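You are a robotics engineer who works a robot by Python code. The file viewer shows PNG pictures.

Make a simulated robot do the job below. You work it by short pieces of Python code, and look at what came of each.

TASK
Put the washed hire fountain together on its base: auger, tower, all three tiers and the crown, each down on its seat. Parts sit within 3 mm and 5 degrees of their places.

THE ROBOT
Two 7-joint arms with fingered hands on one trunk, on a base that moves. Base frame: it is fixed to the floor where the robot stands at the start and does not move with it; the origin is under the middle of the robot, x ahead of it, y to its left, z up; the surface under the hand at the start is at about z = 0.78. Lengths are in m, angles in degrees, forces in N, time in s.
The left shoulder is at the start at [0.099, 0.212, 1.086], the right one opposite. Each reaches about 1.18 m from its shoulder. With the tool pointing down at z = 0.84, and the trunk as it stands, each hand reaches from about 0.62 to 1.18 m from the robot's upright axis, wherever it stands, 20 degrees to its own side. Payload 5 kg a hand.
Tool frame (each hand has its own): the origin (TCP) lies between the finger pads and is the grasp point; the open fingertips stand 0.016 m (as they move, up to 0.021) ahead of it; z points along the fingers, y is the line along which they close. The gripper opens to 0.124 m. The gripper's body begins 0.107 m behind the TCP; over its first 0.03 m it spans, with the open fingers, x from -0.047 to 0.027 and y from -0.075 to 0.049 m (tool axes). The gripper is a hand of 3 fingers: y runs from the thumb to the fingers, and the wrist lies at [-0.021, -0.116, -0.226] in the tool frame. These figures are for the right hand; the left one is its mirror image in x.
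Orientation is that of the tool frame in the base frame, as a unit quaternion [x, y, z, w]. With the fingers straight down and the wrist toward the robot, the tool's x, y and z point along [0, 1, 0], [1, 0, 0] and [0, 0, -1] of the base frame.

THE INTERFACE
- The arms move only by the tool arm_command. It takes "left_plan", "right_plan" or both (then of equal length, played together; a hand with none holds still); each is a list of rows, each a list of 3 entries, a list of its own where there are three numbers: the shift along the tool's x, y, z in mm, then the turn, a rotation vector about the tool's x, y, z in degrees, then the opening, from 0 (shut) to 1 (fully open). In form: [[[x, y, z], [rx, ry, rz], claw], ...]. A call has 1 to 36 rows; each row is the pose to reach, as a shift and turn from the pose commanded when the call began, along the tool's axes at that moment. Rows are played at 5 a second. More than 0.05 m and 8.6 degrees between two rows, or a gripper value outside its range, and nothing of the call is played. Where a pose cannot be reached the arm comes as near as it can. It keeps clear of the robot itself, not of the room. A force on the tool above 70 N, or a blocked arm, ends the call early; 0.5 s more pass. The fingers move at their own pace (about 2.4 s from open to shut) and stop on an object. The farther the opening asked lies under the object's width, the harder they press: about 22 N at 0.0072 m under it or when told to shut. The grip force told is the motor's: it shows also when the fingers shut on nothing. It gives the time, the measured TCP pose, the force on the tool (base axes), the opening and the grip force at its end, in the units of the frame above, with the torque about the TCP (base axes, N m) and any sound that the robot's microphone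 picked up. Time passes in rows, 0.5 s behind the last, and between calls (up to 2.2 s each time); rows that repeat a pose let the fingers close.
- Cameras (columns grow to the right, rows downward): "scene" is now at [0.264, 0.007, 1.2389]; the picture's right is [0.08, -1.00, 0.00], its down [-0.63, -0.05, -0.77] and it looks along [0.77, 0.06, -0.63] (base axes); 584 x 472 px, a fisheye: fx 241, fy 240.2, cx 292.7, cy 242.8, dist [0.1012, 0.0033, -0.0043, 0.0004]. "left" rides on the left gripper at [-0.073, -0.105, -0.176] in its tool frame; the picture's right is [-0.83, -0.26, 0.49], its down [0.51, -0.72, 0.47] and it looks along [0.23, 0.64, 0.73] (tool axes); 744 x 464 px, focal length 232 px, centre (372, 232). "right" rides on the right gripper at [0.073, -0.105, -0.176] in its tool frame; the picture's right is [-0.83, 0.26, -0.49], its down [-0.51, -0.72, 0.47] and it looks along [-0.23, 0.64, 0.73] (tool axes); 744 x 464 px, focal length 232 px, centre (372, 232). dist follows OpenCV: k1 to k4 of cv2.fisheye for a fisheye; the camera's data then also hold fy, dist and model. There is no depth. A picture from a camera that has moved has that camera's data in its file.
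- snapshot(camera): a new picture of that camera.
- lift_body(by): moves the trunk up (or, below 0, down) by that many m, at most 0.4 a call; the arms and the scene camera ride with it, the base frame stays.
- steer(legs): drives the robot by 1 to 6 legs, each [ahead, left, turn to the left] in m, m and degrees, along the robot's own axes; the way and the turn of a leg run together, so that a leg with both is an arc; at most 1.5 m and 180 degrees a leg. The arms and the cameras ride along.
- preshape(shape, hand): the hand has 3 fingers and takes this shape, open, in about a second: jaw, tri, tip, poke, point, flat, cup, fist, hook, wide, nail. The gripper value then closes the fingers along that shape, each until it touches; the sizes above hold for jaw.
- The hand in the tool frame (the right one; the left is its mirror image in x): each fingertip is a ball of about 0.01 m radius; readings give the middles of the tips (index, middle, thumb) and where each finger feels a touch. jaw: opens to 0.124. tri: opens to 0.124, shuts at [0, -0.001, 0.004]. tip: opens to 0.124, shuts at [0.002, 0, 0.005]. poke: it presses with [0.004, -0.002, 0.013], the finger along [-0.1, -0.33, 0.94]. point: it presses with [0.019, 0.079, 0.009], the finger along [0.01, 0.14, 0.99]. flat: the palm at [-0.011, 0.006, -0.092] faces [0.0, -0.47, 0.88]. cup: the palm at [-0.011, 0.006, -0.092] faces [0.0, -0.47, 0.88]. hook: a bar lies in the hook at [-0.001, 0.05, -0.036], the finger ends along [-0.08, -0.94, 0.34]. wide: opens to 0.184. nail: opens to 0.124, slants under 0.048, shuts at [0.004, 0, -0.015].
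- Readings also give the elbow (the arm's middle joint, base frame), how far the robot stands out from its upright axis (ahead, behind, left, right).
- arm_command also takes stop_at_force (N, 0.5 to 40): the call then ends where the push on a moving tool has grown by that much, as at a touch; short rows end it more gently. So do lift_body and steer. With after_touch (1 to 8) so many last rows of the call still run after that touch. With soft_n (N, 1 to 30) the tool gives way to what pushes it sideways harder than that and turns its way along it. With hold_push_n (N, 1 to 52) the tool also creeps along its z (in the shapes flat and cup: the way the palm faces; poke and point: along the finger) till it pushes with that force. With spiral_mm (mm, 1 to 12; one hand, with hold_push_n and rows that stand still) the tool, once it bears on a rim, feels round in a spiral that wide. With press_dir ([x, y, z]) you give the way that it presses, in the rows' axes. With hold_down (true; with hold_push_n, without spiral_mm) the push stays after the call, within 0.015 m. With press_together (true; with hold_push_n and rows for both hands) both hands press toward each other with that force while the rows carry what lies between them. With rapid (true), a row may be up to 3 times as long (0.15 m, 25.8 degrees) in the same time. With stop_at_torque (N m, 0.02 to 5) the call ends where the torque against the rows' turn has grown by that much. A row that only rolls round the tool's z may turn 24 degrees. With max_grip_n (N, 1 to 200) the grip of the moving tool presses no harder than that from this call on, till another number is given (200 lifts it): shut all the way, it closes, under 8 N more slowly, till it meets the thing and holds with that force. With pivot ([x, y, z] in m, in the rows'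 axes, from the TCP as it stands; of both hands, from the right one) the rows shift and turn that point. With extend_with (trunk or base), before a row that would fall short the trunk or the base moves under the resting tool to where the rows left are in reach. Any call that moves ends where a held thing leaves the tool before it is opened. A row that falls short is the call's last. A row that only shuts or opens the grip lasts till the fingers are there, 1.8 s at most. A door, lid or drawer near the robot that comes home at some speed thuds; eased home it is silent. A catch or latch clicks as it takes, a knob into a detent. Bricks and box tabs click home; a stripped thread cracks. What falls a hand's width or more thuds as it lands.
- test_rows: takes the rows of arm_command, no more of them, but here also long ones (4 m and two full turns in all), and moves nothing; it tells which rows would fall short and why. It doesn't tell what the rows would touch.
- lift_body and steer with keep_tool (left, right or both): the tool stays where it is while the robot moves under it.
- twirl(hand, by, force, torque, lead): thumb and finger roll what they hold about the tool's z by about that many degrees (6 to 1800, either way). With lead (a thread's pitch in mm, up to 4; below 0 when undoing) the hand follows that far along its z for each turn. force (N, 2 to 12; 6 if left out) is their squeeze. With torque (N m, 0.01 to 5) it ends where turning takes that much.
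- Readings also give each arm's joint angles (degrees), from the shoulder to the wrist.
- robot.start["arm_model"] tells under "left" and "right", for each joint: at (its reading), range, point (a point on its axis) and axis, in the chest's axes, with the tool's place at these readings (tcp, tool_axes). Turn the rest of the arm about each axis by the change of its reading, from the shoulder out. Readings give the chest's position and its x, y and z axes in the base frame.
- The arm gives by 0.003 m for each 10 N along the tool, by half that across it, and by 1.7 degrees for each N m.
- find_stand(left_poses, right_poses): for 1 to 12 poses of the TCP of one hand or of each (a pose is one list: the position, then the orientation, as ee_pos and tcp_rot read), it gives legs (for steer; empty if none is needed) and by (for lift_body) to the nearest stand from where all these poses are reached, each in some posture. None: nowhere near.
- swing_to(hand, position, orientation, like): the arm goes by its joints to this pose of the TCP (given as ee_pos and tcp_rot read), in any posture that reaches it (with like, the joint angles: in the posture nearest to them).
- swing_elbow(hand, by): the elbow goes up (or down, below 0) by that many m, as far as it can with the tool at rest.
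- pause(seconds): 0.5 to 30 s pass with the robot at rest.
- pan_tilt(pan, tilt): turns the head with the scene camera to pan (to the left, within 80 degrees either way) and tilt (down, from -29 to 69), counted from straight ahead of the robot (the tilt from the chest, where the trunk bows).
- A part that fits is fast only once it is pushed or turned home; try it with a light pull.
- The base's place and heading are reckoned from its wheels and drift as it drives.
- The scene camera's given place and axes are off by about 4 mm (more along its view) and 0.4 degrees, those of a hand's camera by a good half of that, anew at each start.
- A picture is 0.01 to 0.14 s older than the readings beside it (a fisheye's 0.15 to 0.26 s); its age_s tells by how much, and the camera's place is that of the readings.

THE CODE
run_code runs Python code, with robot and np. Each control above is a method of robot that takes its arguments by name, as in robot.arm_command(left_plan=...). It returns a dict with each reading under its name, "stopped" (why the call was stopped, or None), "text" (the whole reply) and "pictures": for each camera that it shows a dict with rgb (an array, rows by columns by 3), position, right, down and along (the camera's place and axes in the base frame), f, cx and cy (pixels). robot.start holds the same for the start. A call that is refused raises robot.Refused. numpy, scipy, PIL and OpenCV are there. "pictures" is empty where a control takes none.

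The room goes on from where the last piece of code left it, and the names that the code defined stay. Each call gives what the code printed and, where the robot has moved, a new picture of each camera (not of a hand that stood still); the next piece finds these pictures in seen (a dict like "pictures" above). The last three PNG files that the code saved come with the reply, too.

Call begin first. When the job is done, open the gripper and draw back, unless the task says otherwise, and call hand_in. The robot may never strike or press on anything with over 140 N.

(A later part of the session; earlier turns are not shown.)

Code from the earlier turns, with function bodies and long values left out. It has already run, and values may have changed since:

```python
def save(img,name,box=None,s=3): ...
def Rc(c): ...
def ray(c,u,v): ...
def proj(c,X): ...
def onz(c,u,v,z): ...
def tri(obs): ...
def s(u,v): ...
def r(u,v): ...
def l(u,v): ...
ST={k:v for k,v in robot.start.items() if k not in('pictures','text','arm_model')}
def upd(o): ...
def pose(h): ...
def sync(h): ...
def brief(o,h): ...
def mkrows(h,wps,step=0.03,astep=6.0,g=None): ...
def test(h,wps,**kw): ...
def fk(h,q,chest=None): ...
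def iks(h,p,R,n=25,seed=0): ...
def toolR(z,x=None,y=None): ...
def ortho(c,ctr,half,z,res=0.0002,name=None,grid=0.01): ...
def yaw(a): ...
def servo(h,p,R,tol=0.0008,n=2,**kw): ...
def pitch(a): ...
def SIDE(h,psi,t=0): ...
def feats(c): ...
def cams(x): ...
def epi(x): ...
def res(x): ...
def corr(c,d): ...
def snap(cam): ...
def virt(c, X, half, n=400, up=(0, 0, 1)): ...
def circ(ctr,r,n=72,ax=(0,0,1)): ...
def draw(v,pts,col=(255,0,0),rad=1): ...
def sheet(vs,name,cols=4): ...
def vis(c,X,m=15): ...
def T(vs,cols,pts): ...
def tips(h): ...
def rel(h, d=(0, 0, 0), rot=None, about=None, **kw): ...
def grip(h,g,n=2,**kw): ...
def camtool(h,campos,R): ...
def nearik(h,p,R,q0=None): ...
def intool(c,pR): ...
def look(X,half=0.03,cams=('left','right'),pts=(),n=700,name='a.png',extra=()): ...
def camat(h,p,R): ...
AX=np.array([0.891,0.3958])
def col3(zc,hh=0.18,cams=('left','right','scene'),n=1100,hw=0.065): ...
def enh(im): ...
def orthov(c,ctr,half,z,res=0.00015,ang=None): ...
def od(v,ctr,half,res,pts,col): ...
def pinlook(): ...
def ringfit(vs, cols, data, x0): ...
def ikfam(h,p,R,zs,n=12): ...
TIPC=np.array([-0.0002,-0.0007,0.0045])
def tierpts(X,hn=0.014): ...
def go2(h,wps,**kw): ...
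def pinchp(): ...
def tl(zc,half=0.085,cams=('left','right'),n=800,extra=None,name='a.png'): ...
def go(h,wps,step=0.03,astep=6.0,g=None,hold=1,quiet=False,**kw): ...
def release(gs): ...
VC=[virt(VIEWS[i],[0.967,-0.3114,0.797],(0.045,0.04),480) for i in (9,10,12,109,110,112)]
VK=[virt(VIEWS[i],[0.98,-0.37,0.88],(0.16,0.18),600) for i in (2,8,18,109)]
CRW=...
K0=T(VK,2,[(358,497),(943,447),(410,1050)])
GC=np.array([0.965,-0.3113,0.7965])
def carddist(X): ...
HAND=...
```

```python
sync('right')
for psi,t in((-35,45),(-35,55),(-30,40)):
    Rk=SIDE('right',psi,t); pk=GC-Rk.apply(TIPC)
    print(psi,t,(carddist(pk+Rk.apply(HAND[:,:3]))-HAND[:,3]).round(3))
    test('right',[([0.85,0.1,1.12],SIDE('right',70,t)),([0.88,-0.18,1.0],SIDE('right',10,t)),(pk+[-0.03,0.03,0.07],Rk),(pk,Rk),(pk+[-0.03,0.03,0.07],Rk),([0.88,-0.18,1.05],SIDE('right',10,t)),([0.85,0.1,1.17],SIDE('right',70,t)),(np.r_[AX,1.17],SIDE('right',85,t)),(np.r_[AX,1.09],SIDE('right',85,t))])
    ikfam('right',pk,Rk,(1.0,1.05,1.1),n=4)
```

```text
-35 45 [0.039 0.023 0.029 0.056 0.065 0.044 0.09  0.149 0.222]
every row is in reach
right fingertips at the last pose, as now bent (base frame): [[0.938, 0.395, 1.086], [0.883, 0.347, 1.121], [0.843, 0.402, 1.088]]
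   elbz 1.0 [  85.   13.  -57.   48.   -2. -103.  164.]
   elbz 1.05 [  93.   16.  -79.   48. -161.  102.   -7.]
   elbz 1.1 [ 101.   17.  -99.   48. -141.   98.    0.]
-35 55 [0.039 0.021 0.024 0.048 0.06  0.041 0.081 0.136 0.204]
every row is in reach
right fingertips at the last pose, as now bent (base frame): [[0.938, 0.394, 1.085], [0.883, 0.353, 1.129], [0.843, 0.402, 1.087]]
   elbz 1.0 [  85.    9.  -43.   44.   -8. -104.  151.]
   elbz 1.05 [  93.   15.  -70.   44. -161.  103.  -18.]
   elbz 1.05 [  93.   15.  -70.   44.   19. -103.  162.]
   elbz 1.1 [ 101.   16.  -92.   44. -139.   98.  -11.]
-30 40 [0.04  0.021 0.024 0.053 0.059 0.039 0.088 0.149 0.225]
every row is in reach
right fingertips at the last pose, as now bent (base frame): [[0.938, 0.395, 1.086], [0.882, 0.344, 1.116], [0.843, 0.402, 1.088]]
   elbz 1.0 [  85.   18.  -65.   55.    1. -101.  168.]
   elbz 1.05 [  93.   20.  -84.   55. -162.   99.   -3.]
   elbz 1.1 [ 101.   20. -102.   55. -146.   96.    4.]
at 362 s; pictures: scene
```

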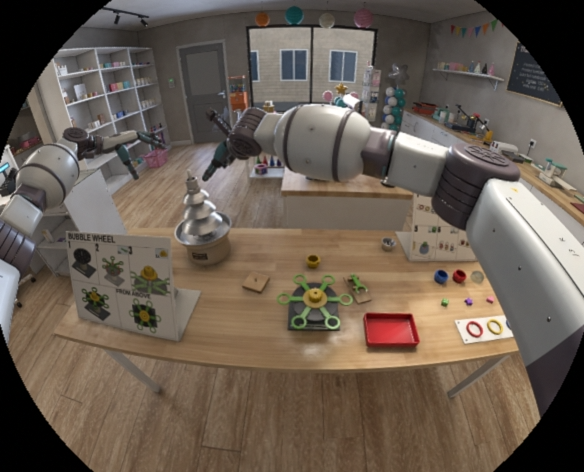

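```python
RC=SIDE('right',-33,52); pC_=GC-RC.apply(TIPC)
go('right',[([0.85,0.1,1.14],SIDE('right',70,52)),([0.88,-0.18,1.02],SIDE('right',10,52))],hold=0,g=0.6)
go('right',[(pC_+[-0.04,0.04,0.11],RC)],hold=2)
print(fk('right',ST['right_joint angles'])[2][3:6])
snap('right'); sync('right')
go('right',[(pC_+[-0.02,0.015,0.05],RC)],step=0.012,hold=3,stop_at_force=3)
print(fk('right',ST['right_joint angles'])[2][3:6])
vs=look(GC+[0,0,0.02],0.11,cams=('right','scene'),pts=[(tierpts(CRW),(255,0,0)),(tips('right'),(0,255,0))])
```

```text
right t 366.1 stop None p [0.8784, -0.182, 1.0182] q [0.942, 0.082, 0.323, -0.031] F [-1.0, 0.4, 0.0] T [0.02, 0.0, 0.04] w 0.0748 gf 0.1 elb [0.4763, -0.4722, 1.2379] J [118.1, 36.9, -97.2, 100.2, 40.3, -96.2, 156.6]
right t 368.4 stop None p [0.9195, -0.2705, 0.9088] q [0.906, -0.272, 0.311, 0.092] F [-0.4, 0.1, 0.3] T [0.0, 0.0, 0.0] w 0.0748 gf 0.2 elb [0.5122, -0.3676, 1.1274] J [102.6, 23.2, -84.6, 67.0, 35.5, -114.2, 172.8]
[[ 0.5119 -0.3667  1.1253]
 [ 0.6371 -0.2954  1.1038]
 [ 0.8529 -0.0886  1.0741]]
right t 371.8 stop None p [0.9429, -0.2965, 0.8503] q [0.908, -0.266, 0.312, 0.09] F [-0.1, 0.9, 0.5] T [0.01, -0.02, 0.0] w 0.0748 gf 0.0 elb [0.5088, -0.3518, 1.0987] J [99.4, 21.3, -84.8, 58.6, 32.5, -106.7, 170.7]
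[[ 0.5099 -0.3516  1.0992]
 [ 0.6402 -0.295   1.0668]
 [ 0.8743 -0.114   1.0156]]
at 372 s; pictures: scene, right, a.png
```

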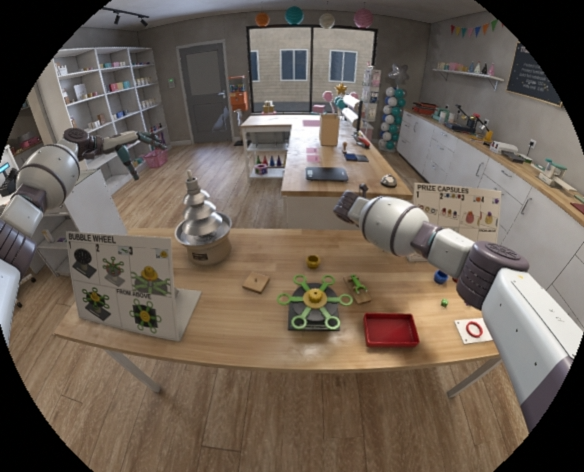

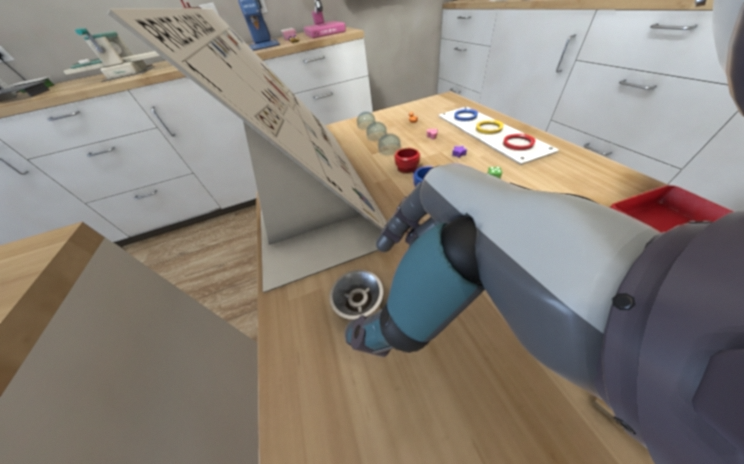

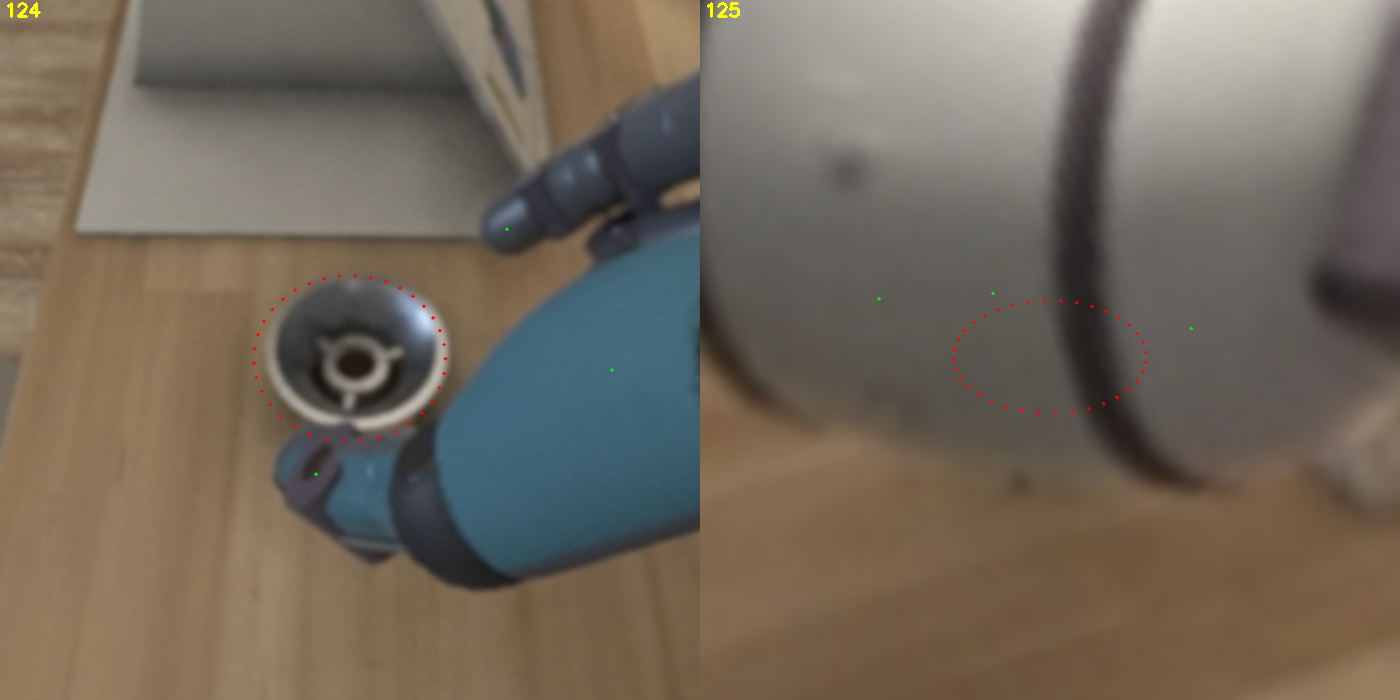

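```python
GC=np.array([0.9632,-0.3119,0.7970]); pC_=GC-RC.apply(TIPC); CRW[:2]=GC[:2]
sync('right')
go('right',[(pC_+[-0.004,0.003,0.03],RC)],step=0.008,hold=2,stop_at_force=2.5)
sync('right')
go('right',[(pC_,RC)],step=0.004,hold=3,stop_at_force=2.5)
print(tips('right'),(tips('right')[0]+tips('right')[2])/2,ST.get('right_touch'))
vs=look(GC+[0,0,0.005],0.07,cams=('right',),pts=[(tierpts(CRW),(255,0,0)),(tips('right'),(0,255,0))])
```

```text
right t 373.6 stop None p [0.9569, -0.3083, 0.8291] q [0.906, -0.27, 0.312, 0.097] F [0.8, -0.1, 0.4] T [0.01, -0.04, -0.01] w 0.0748 gf 0.1 elb [0.5134, -0.3357, 1.0958] J [98.8, 19.0, -85.9, 51.9, 32.2, -102.9, 169.8]
right t 375.9 stop None p [0.9601, -0.31, 0.8026] q [0.907, -0.268, 0.311, 0.092] F [-0.7, -0.9, -0.4] T [0.02, 0.01, -0.01] w 0.0748 gf 0.1 elb [0.514, -0.3224, 1.0819] J [97.2, 17.5, -85.6, 48.2, 31.3, -99.8, 169.3]
[[ 0.9369 -0.3516  0.7989]
 [ 0.9245 -0.2819  0.8389]
 [ 0.9874 -0.2705  0.8001]] [ 0.9622 -0.311   0.7995] None
at 376 s; pictures: scene, right, a.png
```

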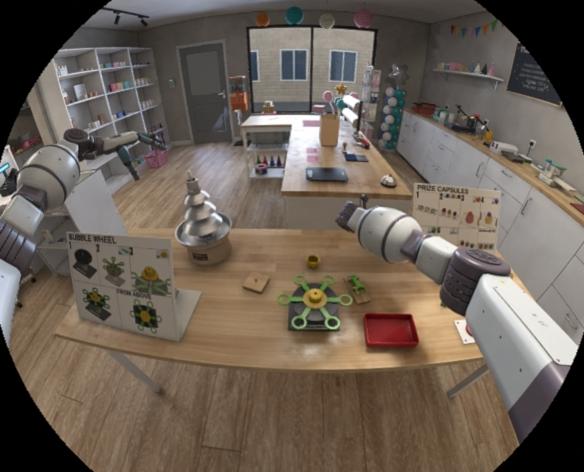

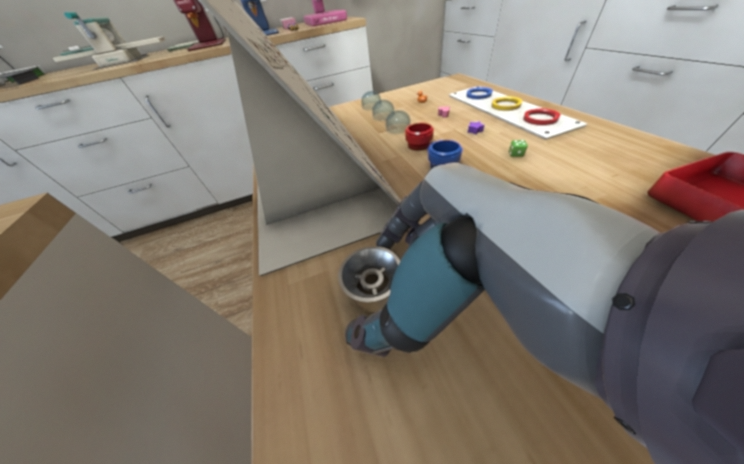

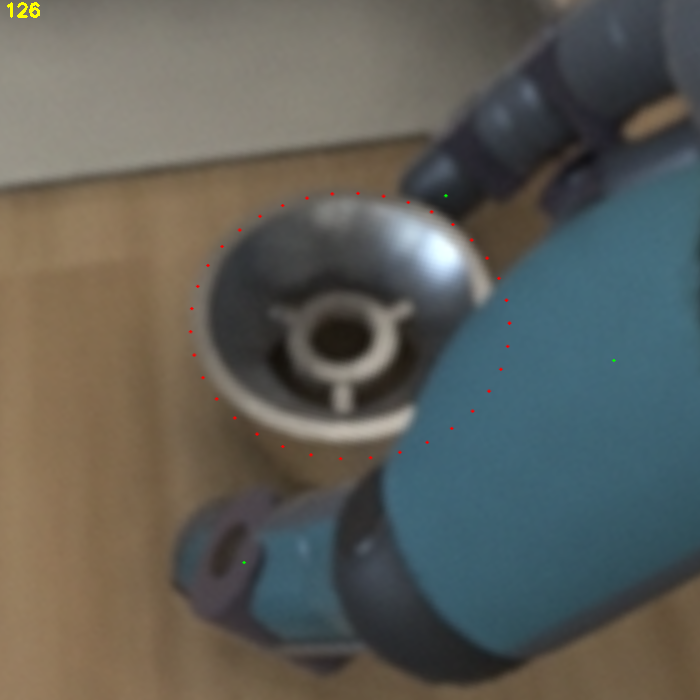

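```python
o=rel('right',[0.001,-0.0013,-0.002],hold=1,g=0.5,stop_at_force=2.5)
o=rel('right',[0,0,-0.009],step=0.001,hold=2,stop_at_force=2); print(tips('right'),ST.get('right_touch'))
o=rel('right',[0,0,0.0035],step=0.004,hold=3); print((tips('right')[0]+tips('right')[2])/2,ST.get('right_touch'))
o=grip('right',0.0,6,max_grip_n=5); print(ST.get('right_touch'),ST['right_mean force'])
o=grip('right',0.0,4,max_grip_n=14); print(ST.get('right_touch'),ST['right_mean force'],tips('right'))
ca=snap('right')
o=rel('right',[-0.004,0.004,0.025],step=0.005,hold=4); print(ST.get('right_touch'),ST['right_mean force'])
cb=snap('right')
vs=[virt(intool(c,c['R']),[0,0,0.003],0.055,700,up=(0.616,0,-0.788)) for c in (ca,cb)]
p,R=ca['R']
for v in vs: draw(v,R.inv().apply(np.r_[circ(CRW[:3],CRW[3],36),circ([CRW[0],CRW[1],0.803],0.0116,24)]-p),rad=1)
sheet(vs,'a.png',2)
```

```text
right t 376.9 stop None p [0.9598, -0.3113, 0.8015] q [0.907, -0.268, 0.311, 0.092] F [0.6, 0.1, -0.3] T [0.04, -0.01, -0.02] w 0.0599 gf 0.1 elb [0.5124, -0.3224, 1.0813] J [97.1, 17.6, -85.5, 48.0, 31.3, -99.6, 169.2]
!! off by 0.0053 0.11
right t 378.7 stop stopped in row 7 (right hand): the force on the tool changed by as much as was asked; the commanded pose now lies on the row's line, as far along as the tool got p [0.9608, -0.3098, 0.7975] q [0.907, -0.268, 0.311, 0.091] F [-0.1, -0.1, 0.7] T [0.0, -0.01, -0.01] w 0.0613 gf 0.0 elb [0.5119, -0.3199, 1.0793] J [96.8, 17.3, -85.4, 47.5, 31.0, -99.2, 169.3]
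[[ 0.9416 -0.3451  0.7935]
 [ 0.9251 -0.2818  0.8338]
 [ 0.9859 -0.2764  0.7941]] [None, None, [-0.0079, -0.0453, 0.0155]]
right t 379.6 stop None p [0.961, -0.3109, 0.7991] q [0.907, -0.268, 0.311, 0.092] F [0.2, -0.3, 0.1] T [-0.01, -0.01, -0.04] w 0.0613 gf 0.1 elb [0.5117, -0.3205, 1.0791] J [96.9, 17.5, -85.3, 47.9, 31.0, -99.5, 169.2]
[ 0.9639 -0.3119  0.7954] None
right t 382.0 stop None p [0.961, -0.3109, 0.799] q [0.907, -0.268, 0.311, 0.092] F [-0.4, -0.4, 0.2] T [0.05, 0.03, -0.01] w 0.0374 gf 5.4 elb [0.5117, -0.3205, 1.0791] J [96.9, 17.5, -85.3, 47.8, 31.0, -99.5, 169.2]
[[0.0014, 0.0271, 0.0062], [-0.0132, -0.0042, -0.0676], [-0.0002, -0.0336, 0.0041]]
[[0.0006, 0.0193, 0.0045], None, [0.0021, -0.0248, 0.0029]] [0.0, -0.05, 0.07]
right t 382.9 stop None p [0.961, -0.3109, 0.7989] q [0.907, -0.268, 0.311, 0.092] F [0.0, 0.0, 0.5] T [0.01, 0.0, -0.02] w 0.0365 gf 14.0 elb [0.5117, -0.3205, 1.0791] J [96.9, 17.5, -85.3, 47.8, 31.0, -99.5, 169.2]
[[0.0009, 0.0273, 0.0048], [-0.0133, -0.004, -0.0701], [0.0006, -0.0325, 0.0035]]
[[0.0014, 0.0205, 0.0039], None, [0.0019, -0.0234, 0.0029]] [-0.11, 0.15, 0.12] [[ 0.9492 -0.3358  0.7957]
 [ 0.9183 -0.2784  0.8461]
 [ 0.9809 -0.285   0.7965]]
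right t 385.0 stop None p [0.9576, -0.3067, 0.8241] q [0.907, -0.268, 0.311, 0.092] F [-0.2, -0.6, 0.1] T [0.04, 0.0, 0.0] w 0.036 gf 14.0 elb [0.5116, -0.3343, 1.0872] J [97.9, 18.9, -84.3, 51.6, 31.0, -102.4, 169.0]
[[0.0004, 0.0207, 0.0045], None, [0.0023, -0.0238, 0.0044]] [0.02, 0.11, -0.41]
at 385 s; pictures: scene, right, a.png
```

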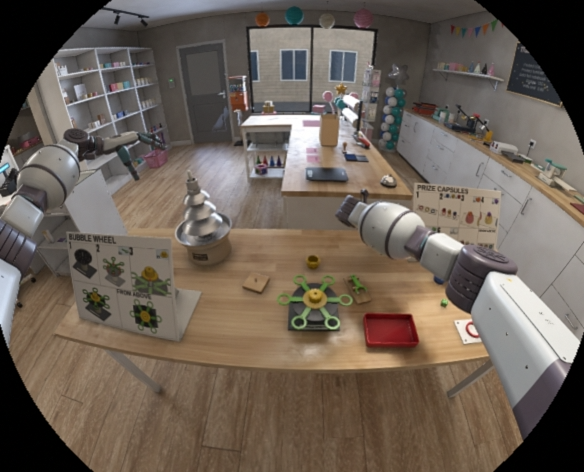

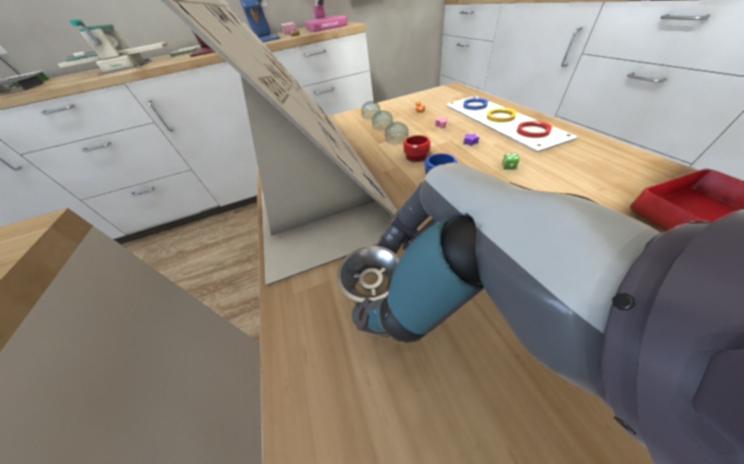

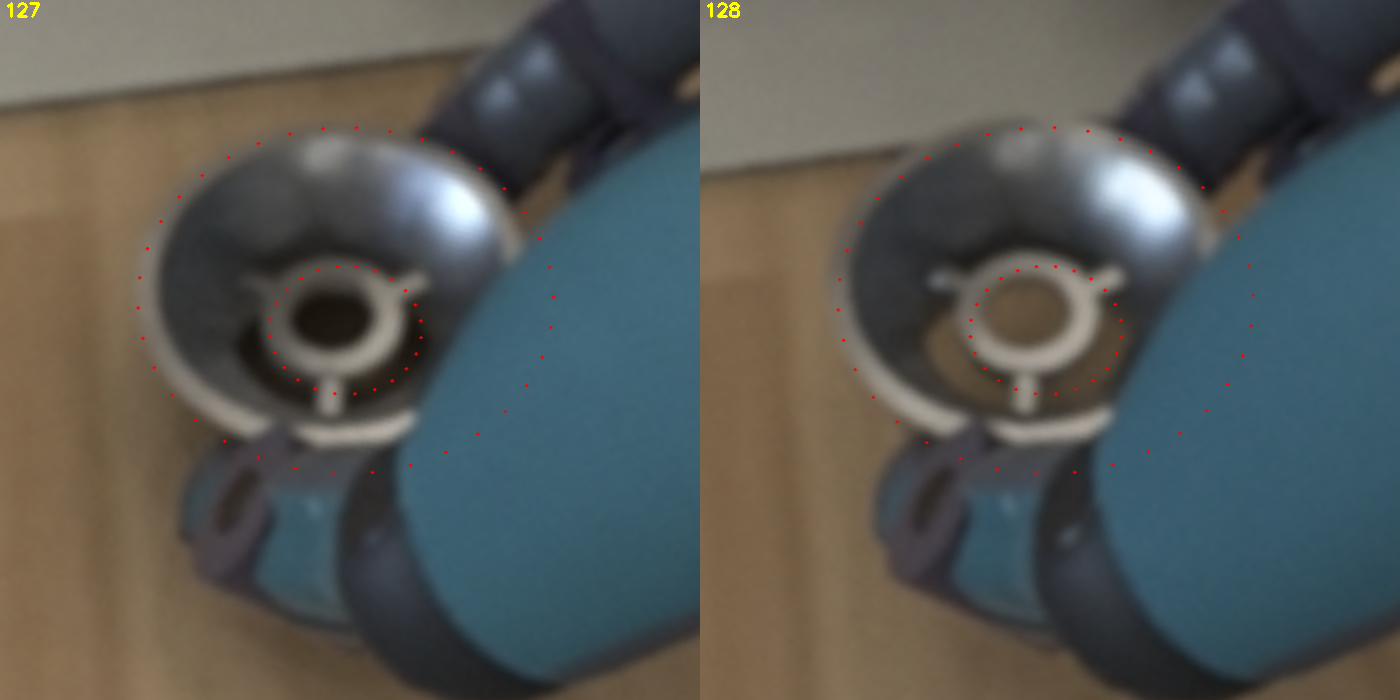

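```python
PIN=np.array([0.0010,-0.0016,0.0040]); RP=SIDE('right',85,52)
sync('right')
go('right',[(pC_+[-0.025,0.025,0.07],RC),([0.90,-0.23,0.93],SIDE('right',-15,52)),([0.88,-0.16,1.05],SIDE('right',15,52))],step=0.02,hold=0); print(ST.get('right_touch'))
go('right',[([0.85,0.1,1.17],SIDE('right',70,52)),([0.885,0.28,1.17],RP)],step=0.02,hold=2); print(ST.get('right_touch'))
sync('right')
go('right',[(np.r_[AX,1.168]-RP.apply(PIN),RP)],step=0.015,hold=2)
sync('right')
go('right',[(np.r_[AX,1.151]-RP.apply(PIN),RP)],step=0.005,hold=3,stop_at_force=2.5); print(pinchp())
z=pinchp()[2]
vs=tl(1.13,half=0.05,extra=np.r_[circ([*AX,z+0.018],0.0295,36),circ([*AX,z-0.016],0.0222,36)])
```

```text
right t 388.7 stop None p [0.8796, -0.1604, 1.0501] q [0.937, 0.125, 0.323, -0.041] F [0.1, 1.0, -0.9] T [-0.01, 0.0, -0.03] w 0.0353 gf 13.8 elb [0.4728, -0.469, 1.1994] J [111.4, 37.1, -84.8, 101.6, 34.6, -99.3, 146.6]
[[0.0013, 0.021, 0.0056], None, [0.0007, -0.023, 0.0032]]
right t 394.6 stop None p [0.8831, 0.2808, 1.1699] q [0.696, 0.639, 0.241, -0.221] F [0.0, -0.3, -0.5] T [-0.01, -0.01, -0.02] w 0.036 gf 14.5 elb [0.5495, -0.2519, 1.2505] J [117.9, 8.8, -79.2, 75.7, 58.7, -58.0, 90.6]
[[0.0015, 0.0213, 0.0039], None, [0.002, -0.0236, 0.0031]]
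right t 396.9 stop None p [0.8905, 0.3896, 1.1713] q [0.696, 0.639, 0.241, -0.22] F [0.2, 0.0, 0.0] T [0.0, 0.04, 0.02] w 0.036 gf 13.4 elb [0.5427, -0.1357, 1.2764] J [120.1, -4.9, -82.6, 59.8, 60.3, -54.5, 90.3]
right t 398.4 stop None p [0.8931, 0.3927, 1.1515] q [0.696, 0.639, 0.241, -0.22] F [0.1, 0.5, 0.2] T [0.0, -0.03, 0.01] w 0.0358 gf 14.3 elb [0.5427, -0.1337, 1.2834] J [119.9, -5.1, -86.4, 59.0, 61.6, -51.5, 91.7]
[0.8918 0.3961 1.149 ]
at 398 s; pictures: scene, right, a.png
```

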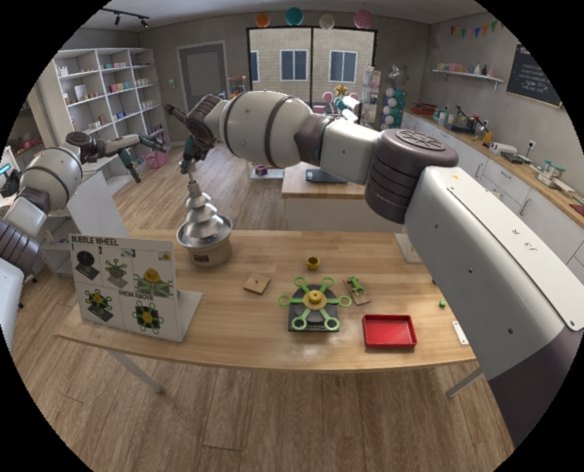

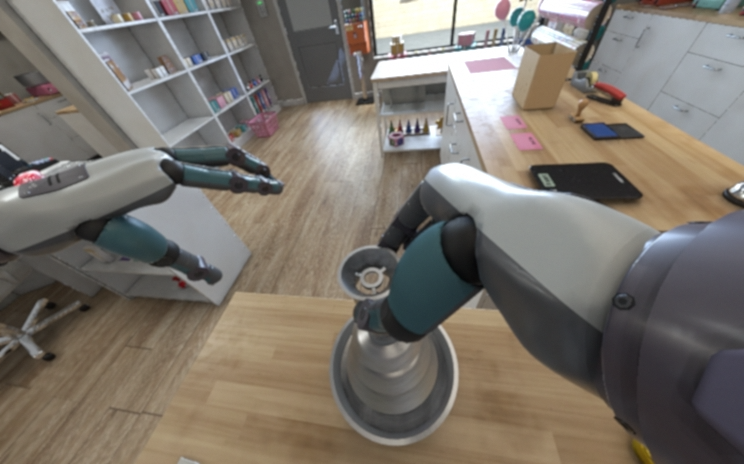

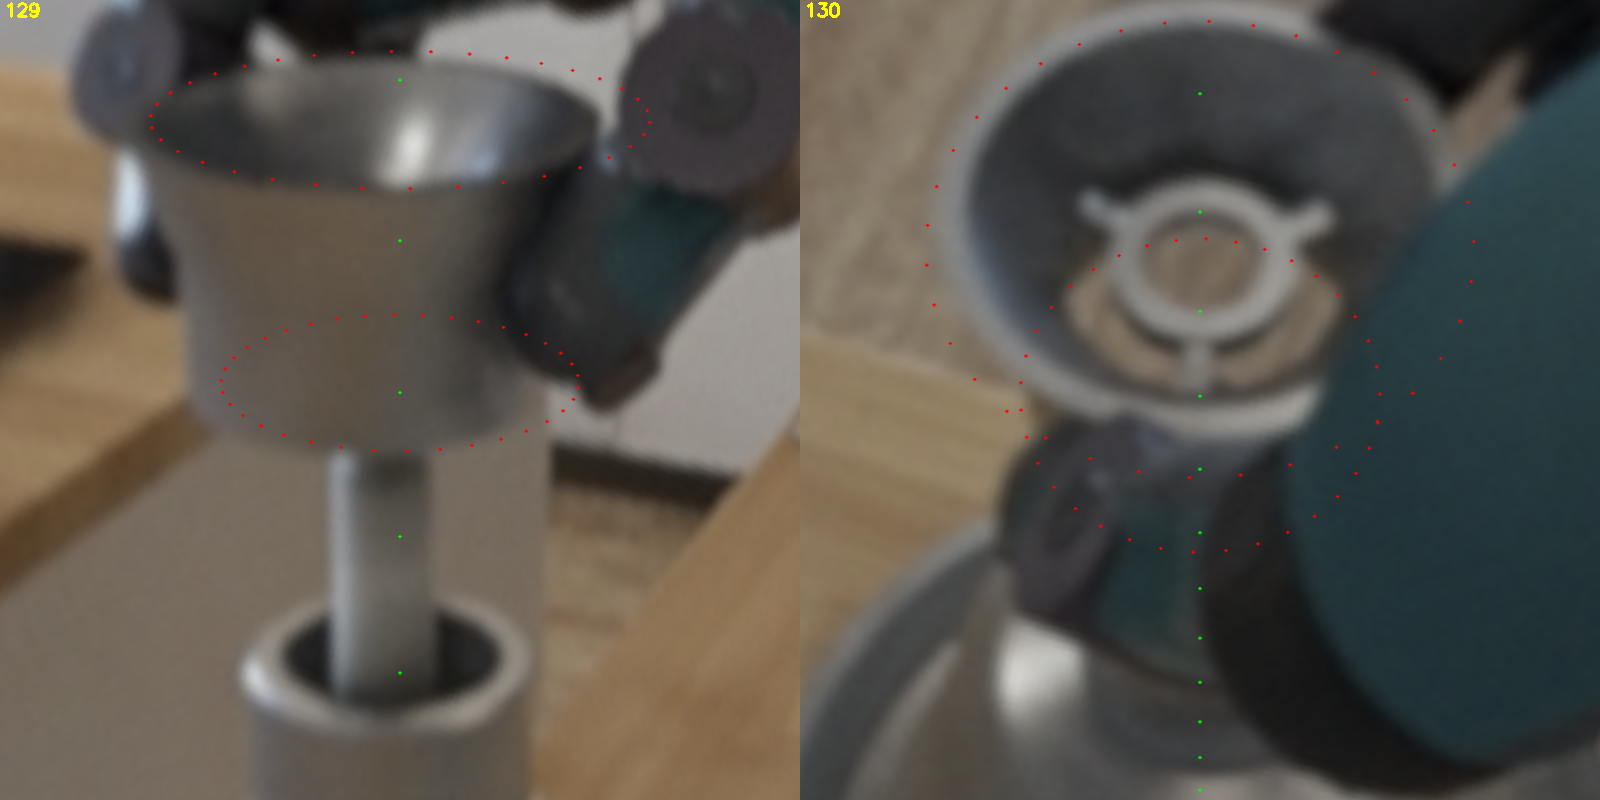

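```python
o=rel('right',[-0.0018,-0.0008,-0.015],step=0.003,hold=3,stop_at_force=2.5); print(pinchp())
z=pinchp()[2]
vs=tl(1.125,half=0.05,extra=np.r_[circ([*AX,z+0.018],0.0295,36),circ([*AX,z-0.016],0.0222,36)])
```

```text
right t 400.4 stop None p [0.8932, 0.3921, 1.1375] q [0.696, 0.639, 0.241, -0.22] F [-0.4, -0.3, -0.1] T [-0.02, 0.02, -0.01] w 0.0354 gf 14.0 elb [0.5416, -0.135, 1.272] J [118.9, -4.7, -86.8, 59.9, 60.3, -51.1, 92.7]
[0.8919 0.3955 1.135 ]
at 400 s; pictures: scene, right, a.png
```

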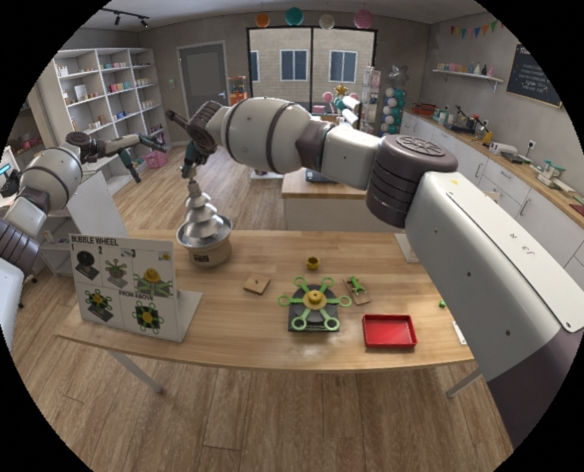

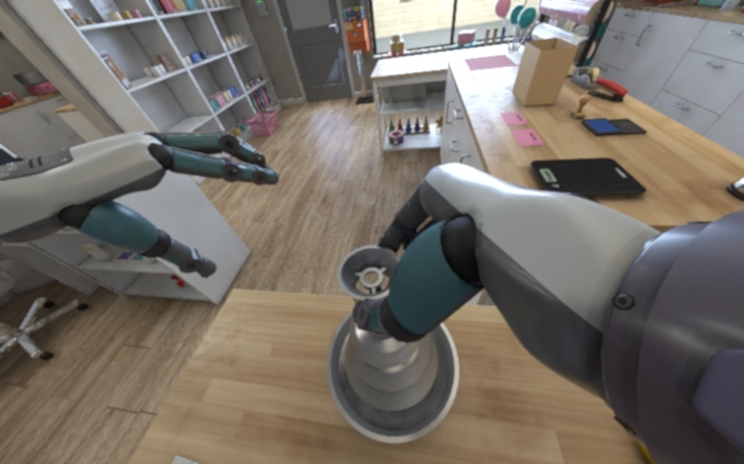

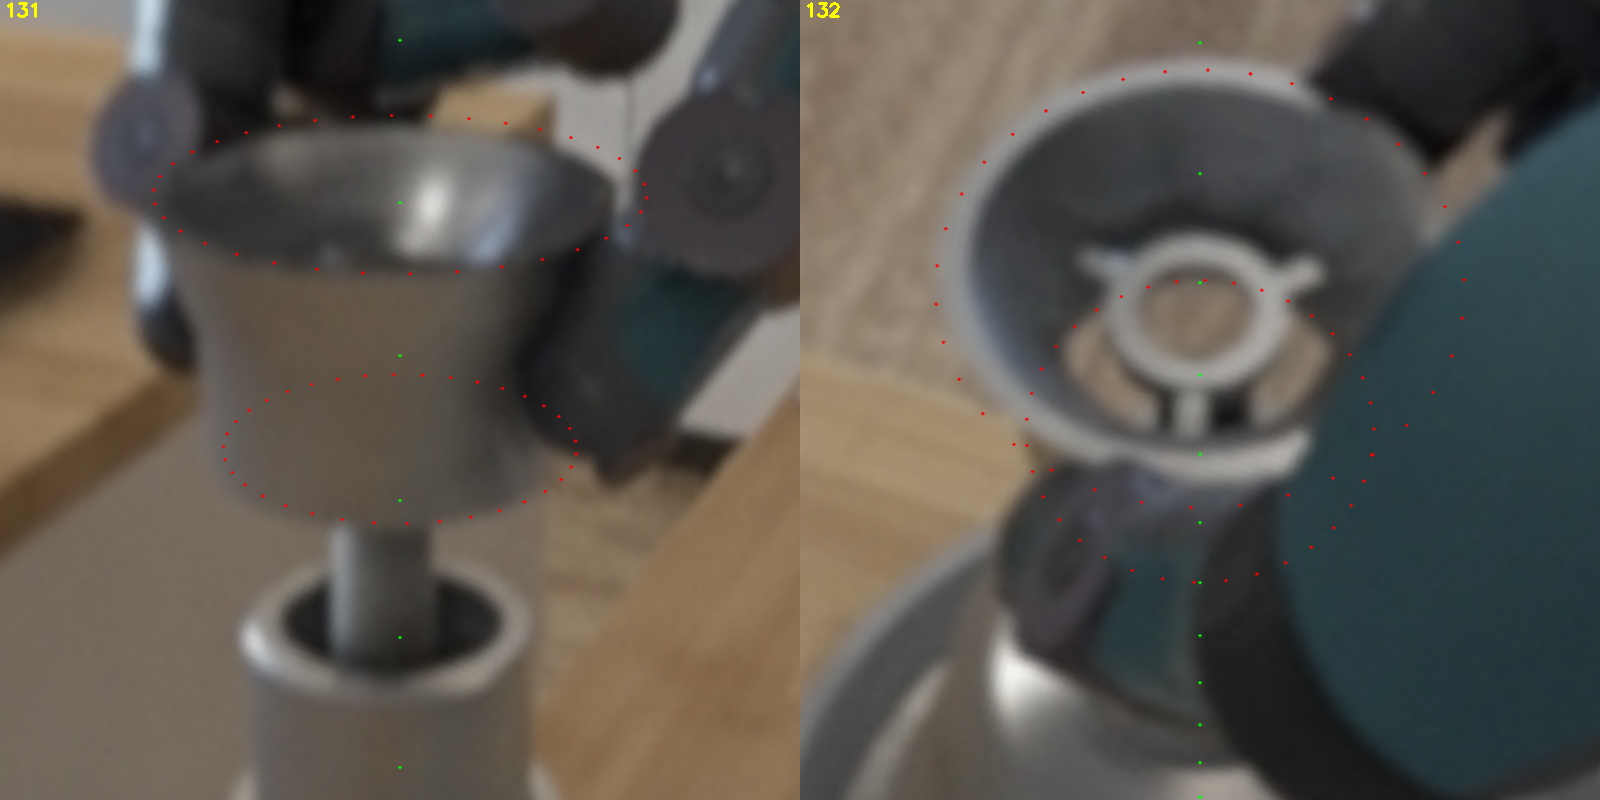

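```python
o=rel('right',[0.0001,-0.0009,-0.001],step=0.003,hold=1,quiet=True)
o=rel('right',[0,0,-0.019],step=0.001,hold=3,stop_at_force=2.5); print(pinchp(),ST.get('right_mean force'),ST.get('right_touch'))
z=pinchp()[2]
vs=tl(1.11,half=0.05,extra=np.r_[circ([*AX,z+0.018],0.0295,36),circ([*AX,z-0.016],0.0222,36)])
```

```text
right t 405.5 stop None p [0.8906, 0.391, 1.1185] q [0.696, 0.639, 0.241, -0.22] F [-0.3, -0.8, 0.4] T [0.02, -0.01, -0.03] w 0.0354 gf 14.1 elb [0.5452, -0.1398, 1.2593] J [117.4, -4.4, -87.1, 60.5, 58.6, -50.4, 93.5]
[0.8893 0.3944 1.116 ] [-0.16, 0.02, -0.42] [[0.0007, 0.021, 0.0046], None, [0.0026, -0.0226, 0.0043]]
at 406 s; pictures: scene, right, a.png
```

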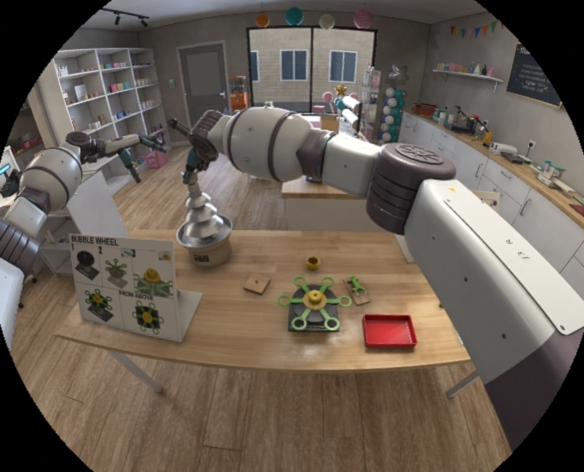

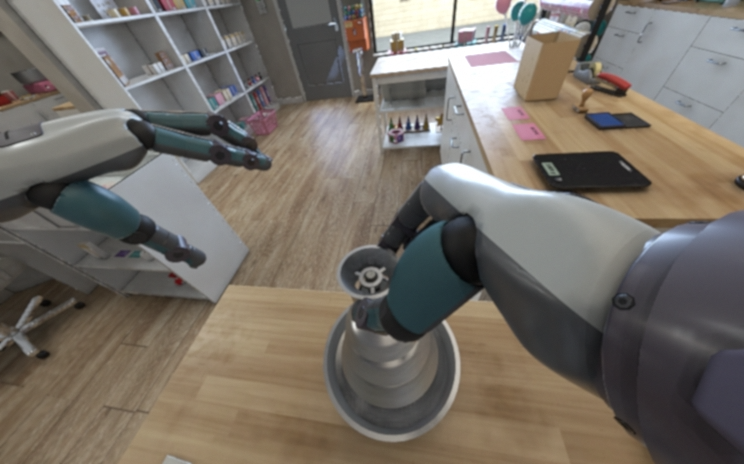

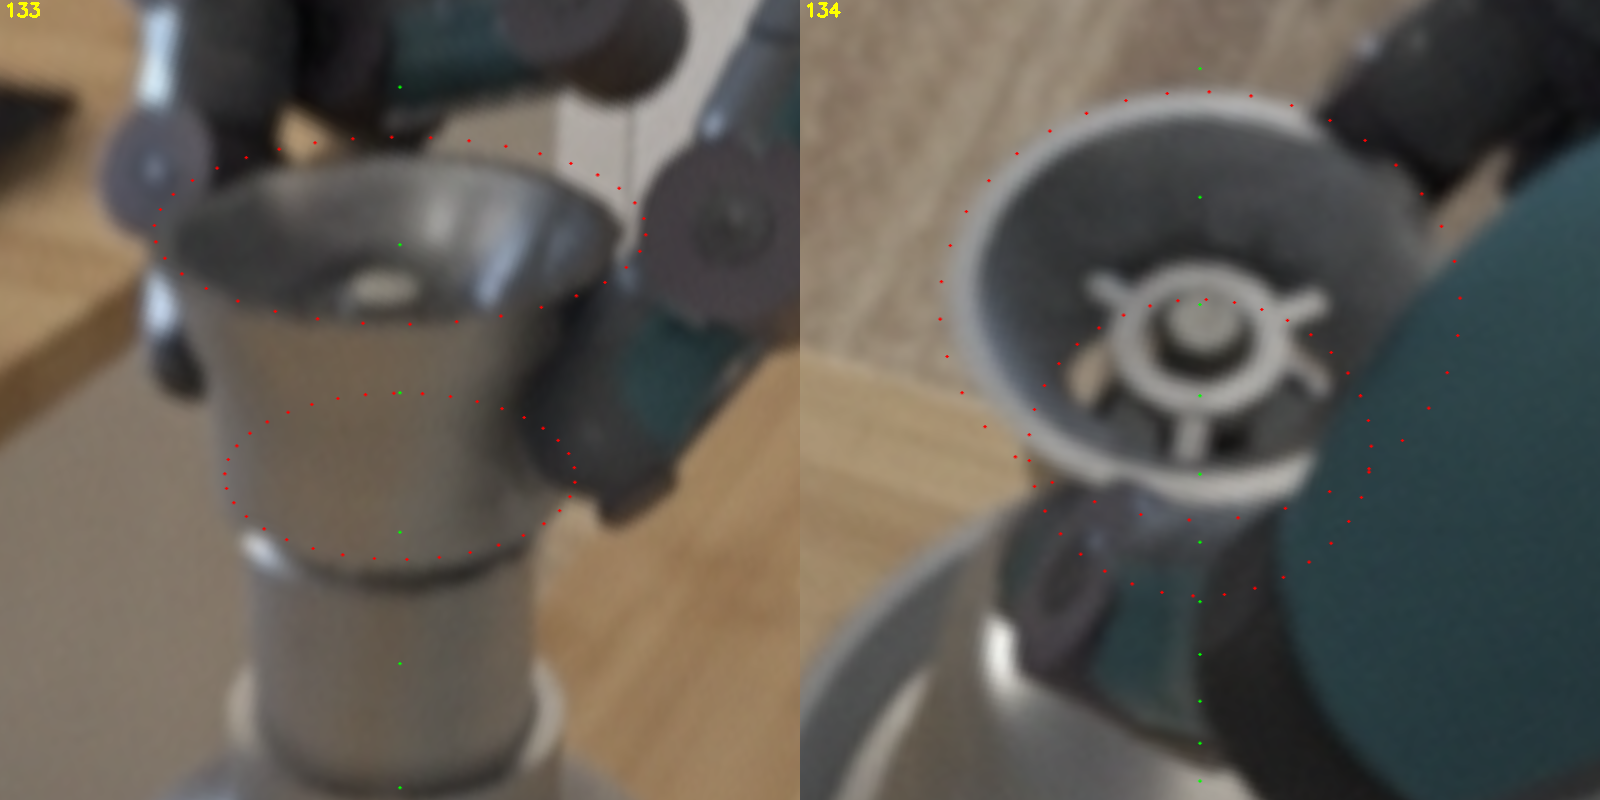

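```python
o=rel('right',[0,0,-0.028],step=0.001,hold=3,stop_at_force=3); print(pinchp(),ST.get('right_mean force'),ST.get('right_touch'))
o=upd(robot.pause(seconds=0.6)); print(ST.get('right_mean force'))
z=pinchp()[2]
vs=tl(1.10,half=0.05,extra=np.r_[circ([*AX,z+0.018],0.0295,36),circ([*AX,z-0.016],0.0222,36)])
```

```text
!! off by 0.0046 0.33
right t 411.4 stop stopped in row 27 (right hand): the force on the tool changed by as much as was asked; the commanded pose now lies on the row's line, as far along as the tool got p [0.8912, 0.3913, 1.0951] q [0.698, 0.639, 0.239, -0.219] F [0.3, -0.1, -0.2] T [-0.02, -0.03, 0.0] w 0.0362 gf 13.5 elb [0.5445, -0.1348, 1.2478] J [116.0, -4.5, -88.4, 60.4, 57.3, -49.3, 94.7]
[0.8899 0.3947 1.0926] None [[0.0007, 0.0215, 0.0037], None, [0.0004, -0.0219, 0.0036]]
[-0.13, -0.21, 0.64]
at 412 s; pictures: scene, right, a.png
```

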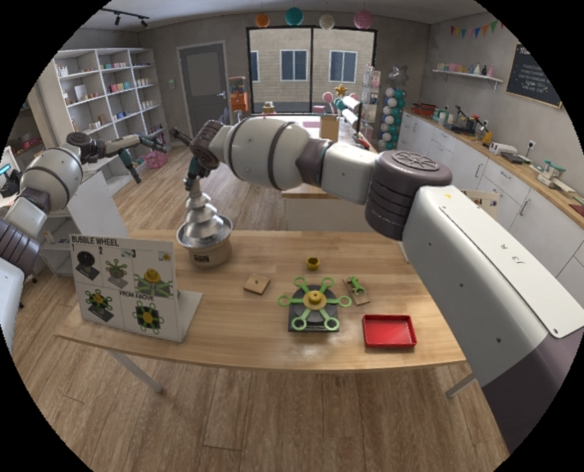

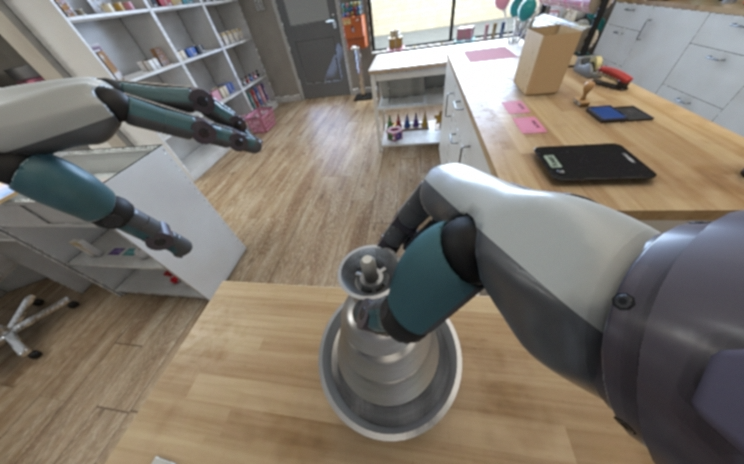

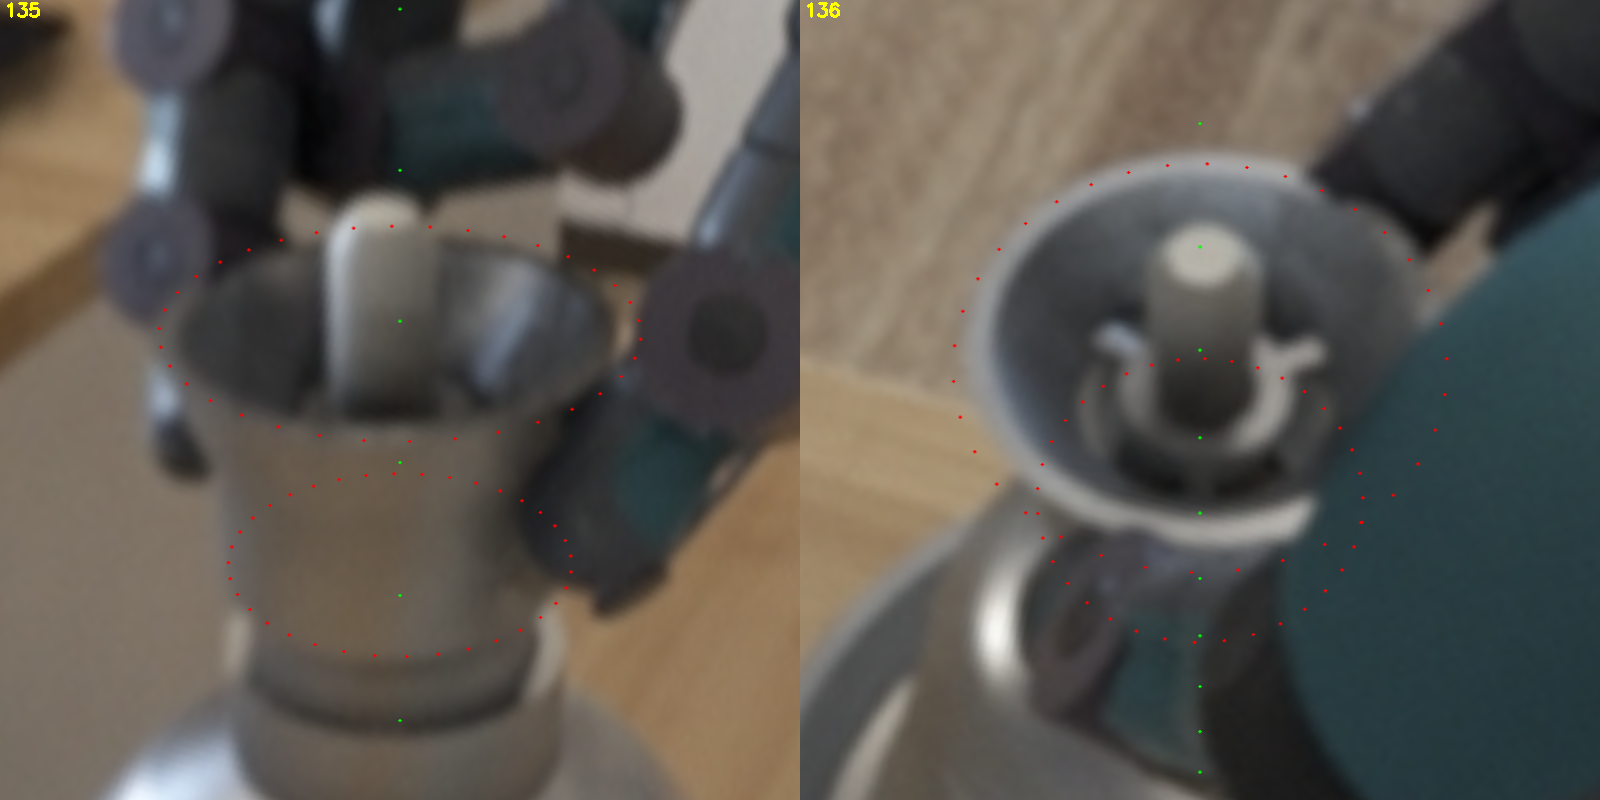

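```python
z0=pinchp()[2]
o=rel('right',[0,0,-0.004],step=0.001,hold=3,stop_at_force=4); o=upd(robot.pause(seconds=0.6)); print(z0,pinchp(),ST.get('right_mean force'))
if o is not None and z0-pinchp()[2]<0.0018:
    o=rel('right',[0,0,0.0005],hold=2,quiet=True); print(pinchp(),ST.get('right_mean force'))
    release((0.33,0.39,0.47,0.58,0.7,0.7))
    p,R=pose('right'); z=R.apply([0,0,1])
    rel('right',-0.02*z+[0,-0.008,0.0],step=0.008,hold=0,quiet=True,stop_at_force=3)
    rel('right',-0.06*z+[0,-0.05,0],step=0.02,hold=3)
vs=tl(1.04,half=0.12,extra=np.r_[circ([*AX,1.1106],0.029,36),circ([*AX,1.024],0.0456,72),circ([*AX,0.974],0.0587,72),circ([*AX,0.9188],0.073,72)],n=900)
```

```text
!! off by 0.0039 0.0
right t 413.4 stop stopped in row 5 (right hand): the force on the tool changed by as much as was asked; the commanded pose now lies on the row's line, as far along as the tool got p [0.891, 0.3909, 1.095] q [0.698, 0.639, 0.239, -0.219] F [0.3, 0.8, 1.0] T [0.0, -0.04, 0.0] w 0.0362 gf 14.0 elb [0.542, -0.1391, 1.251] J [115.9, -4.5, -88.2, 60.6, 57.1, -49.4, 94.8]
1.0925537507732805 [0.8897 0.3944 1.0924] [0.28, -0.31, 1.06]
[0.8897 0.3944 1.0924] [0.73, 0.1, 1.02]
right t 417.9 stop None p [0.8923, 0.3917, 1.0931] q [0.698, 0.639, 0.238, -0.219] F [-0.7, 0.3, -0.5] T [0.0, -0.01, -0.01] w 0.0835 gf 0.1 elb [0.5447, -0.1398, 1.2484] J [115.8, -4.6, -88.2, 60.3, 57.2, -49.4, 94.6]
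right t 421.5 stop None p [0.8874, 0.2828, 1.1576] q [0.698, 0.639, 0.239, -0.219] F [-0.4, -0.1, -0.1] T [0.04, 0.01, 0.02] w 0.0836 gf 0.0 elb [0.5454, -0.2484, 1.2769] J [119.2, 8.7, -85.4, 74.6, 60.7, -53.6, 93.2]
at 421 s; pictures: scene, right, a.png
```

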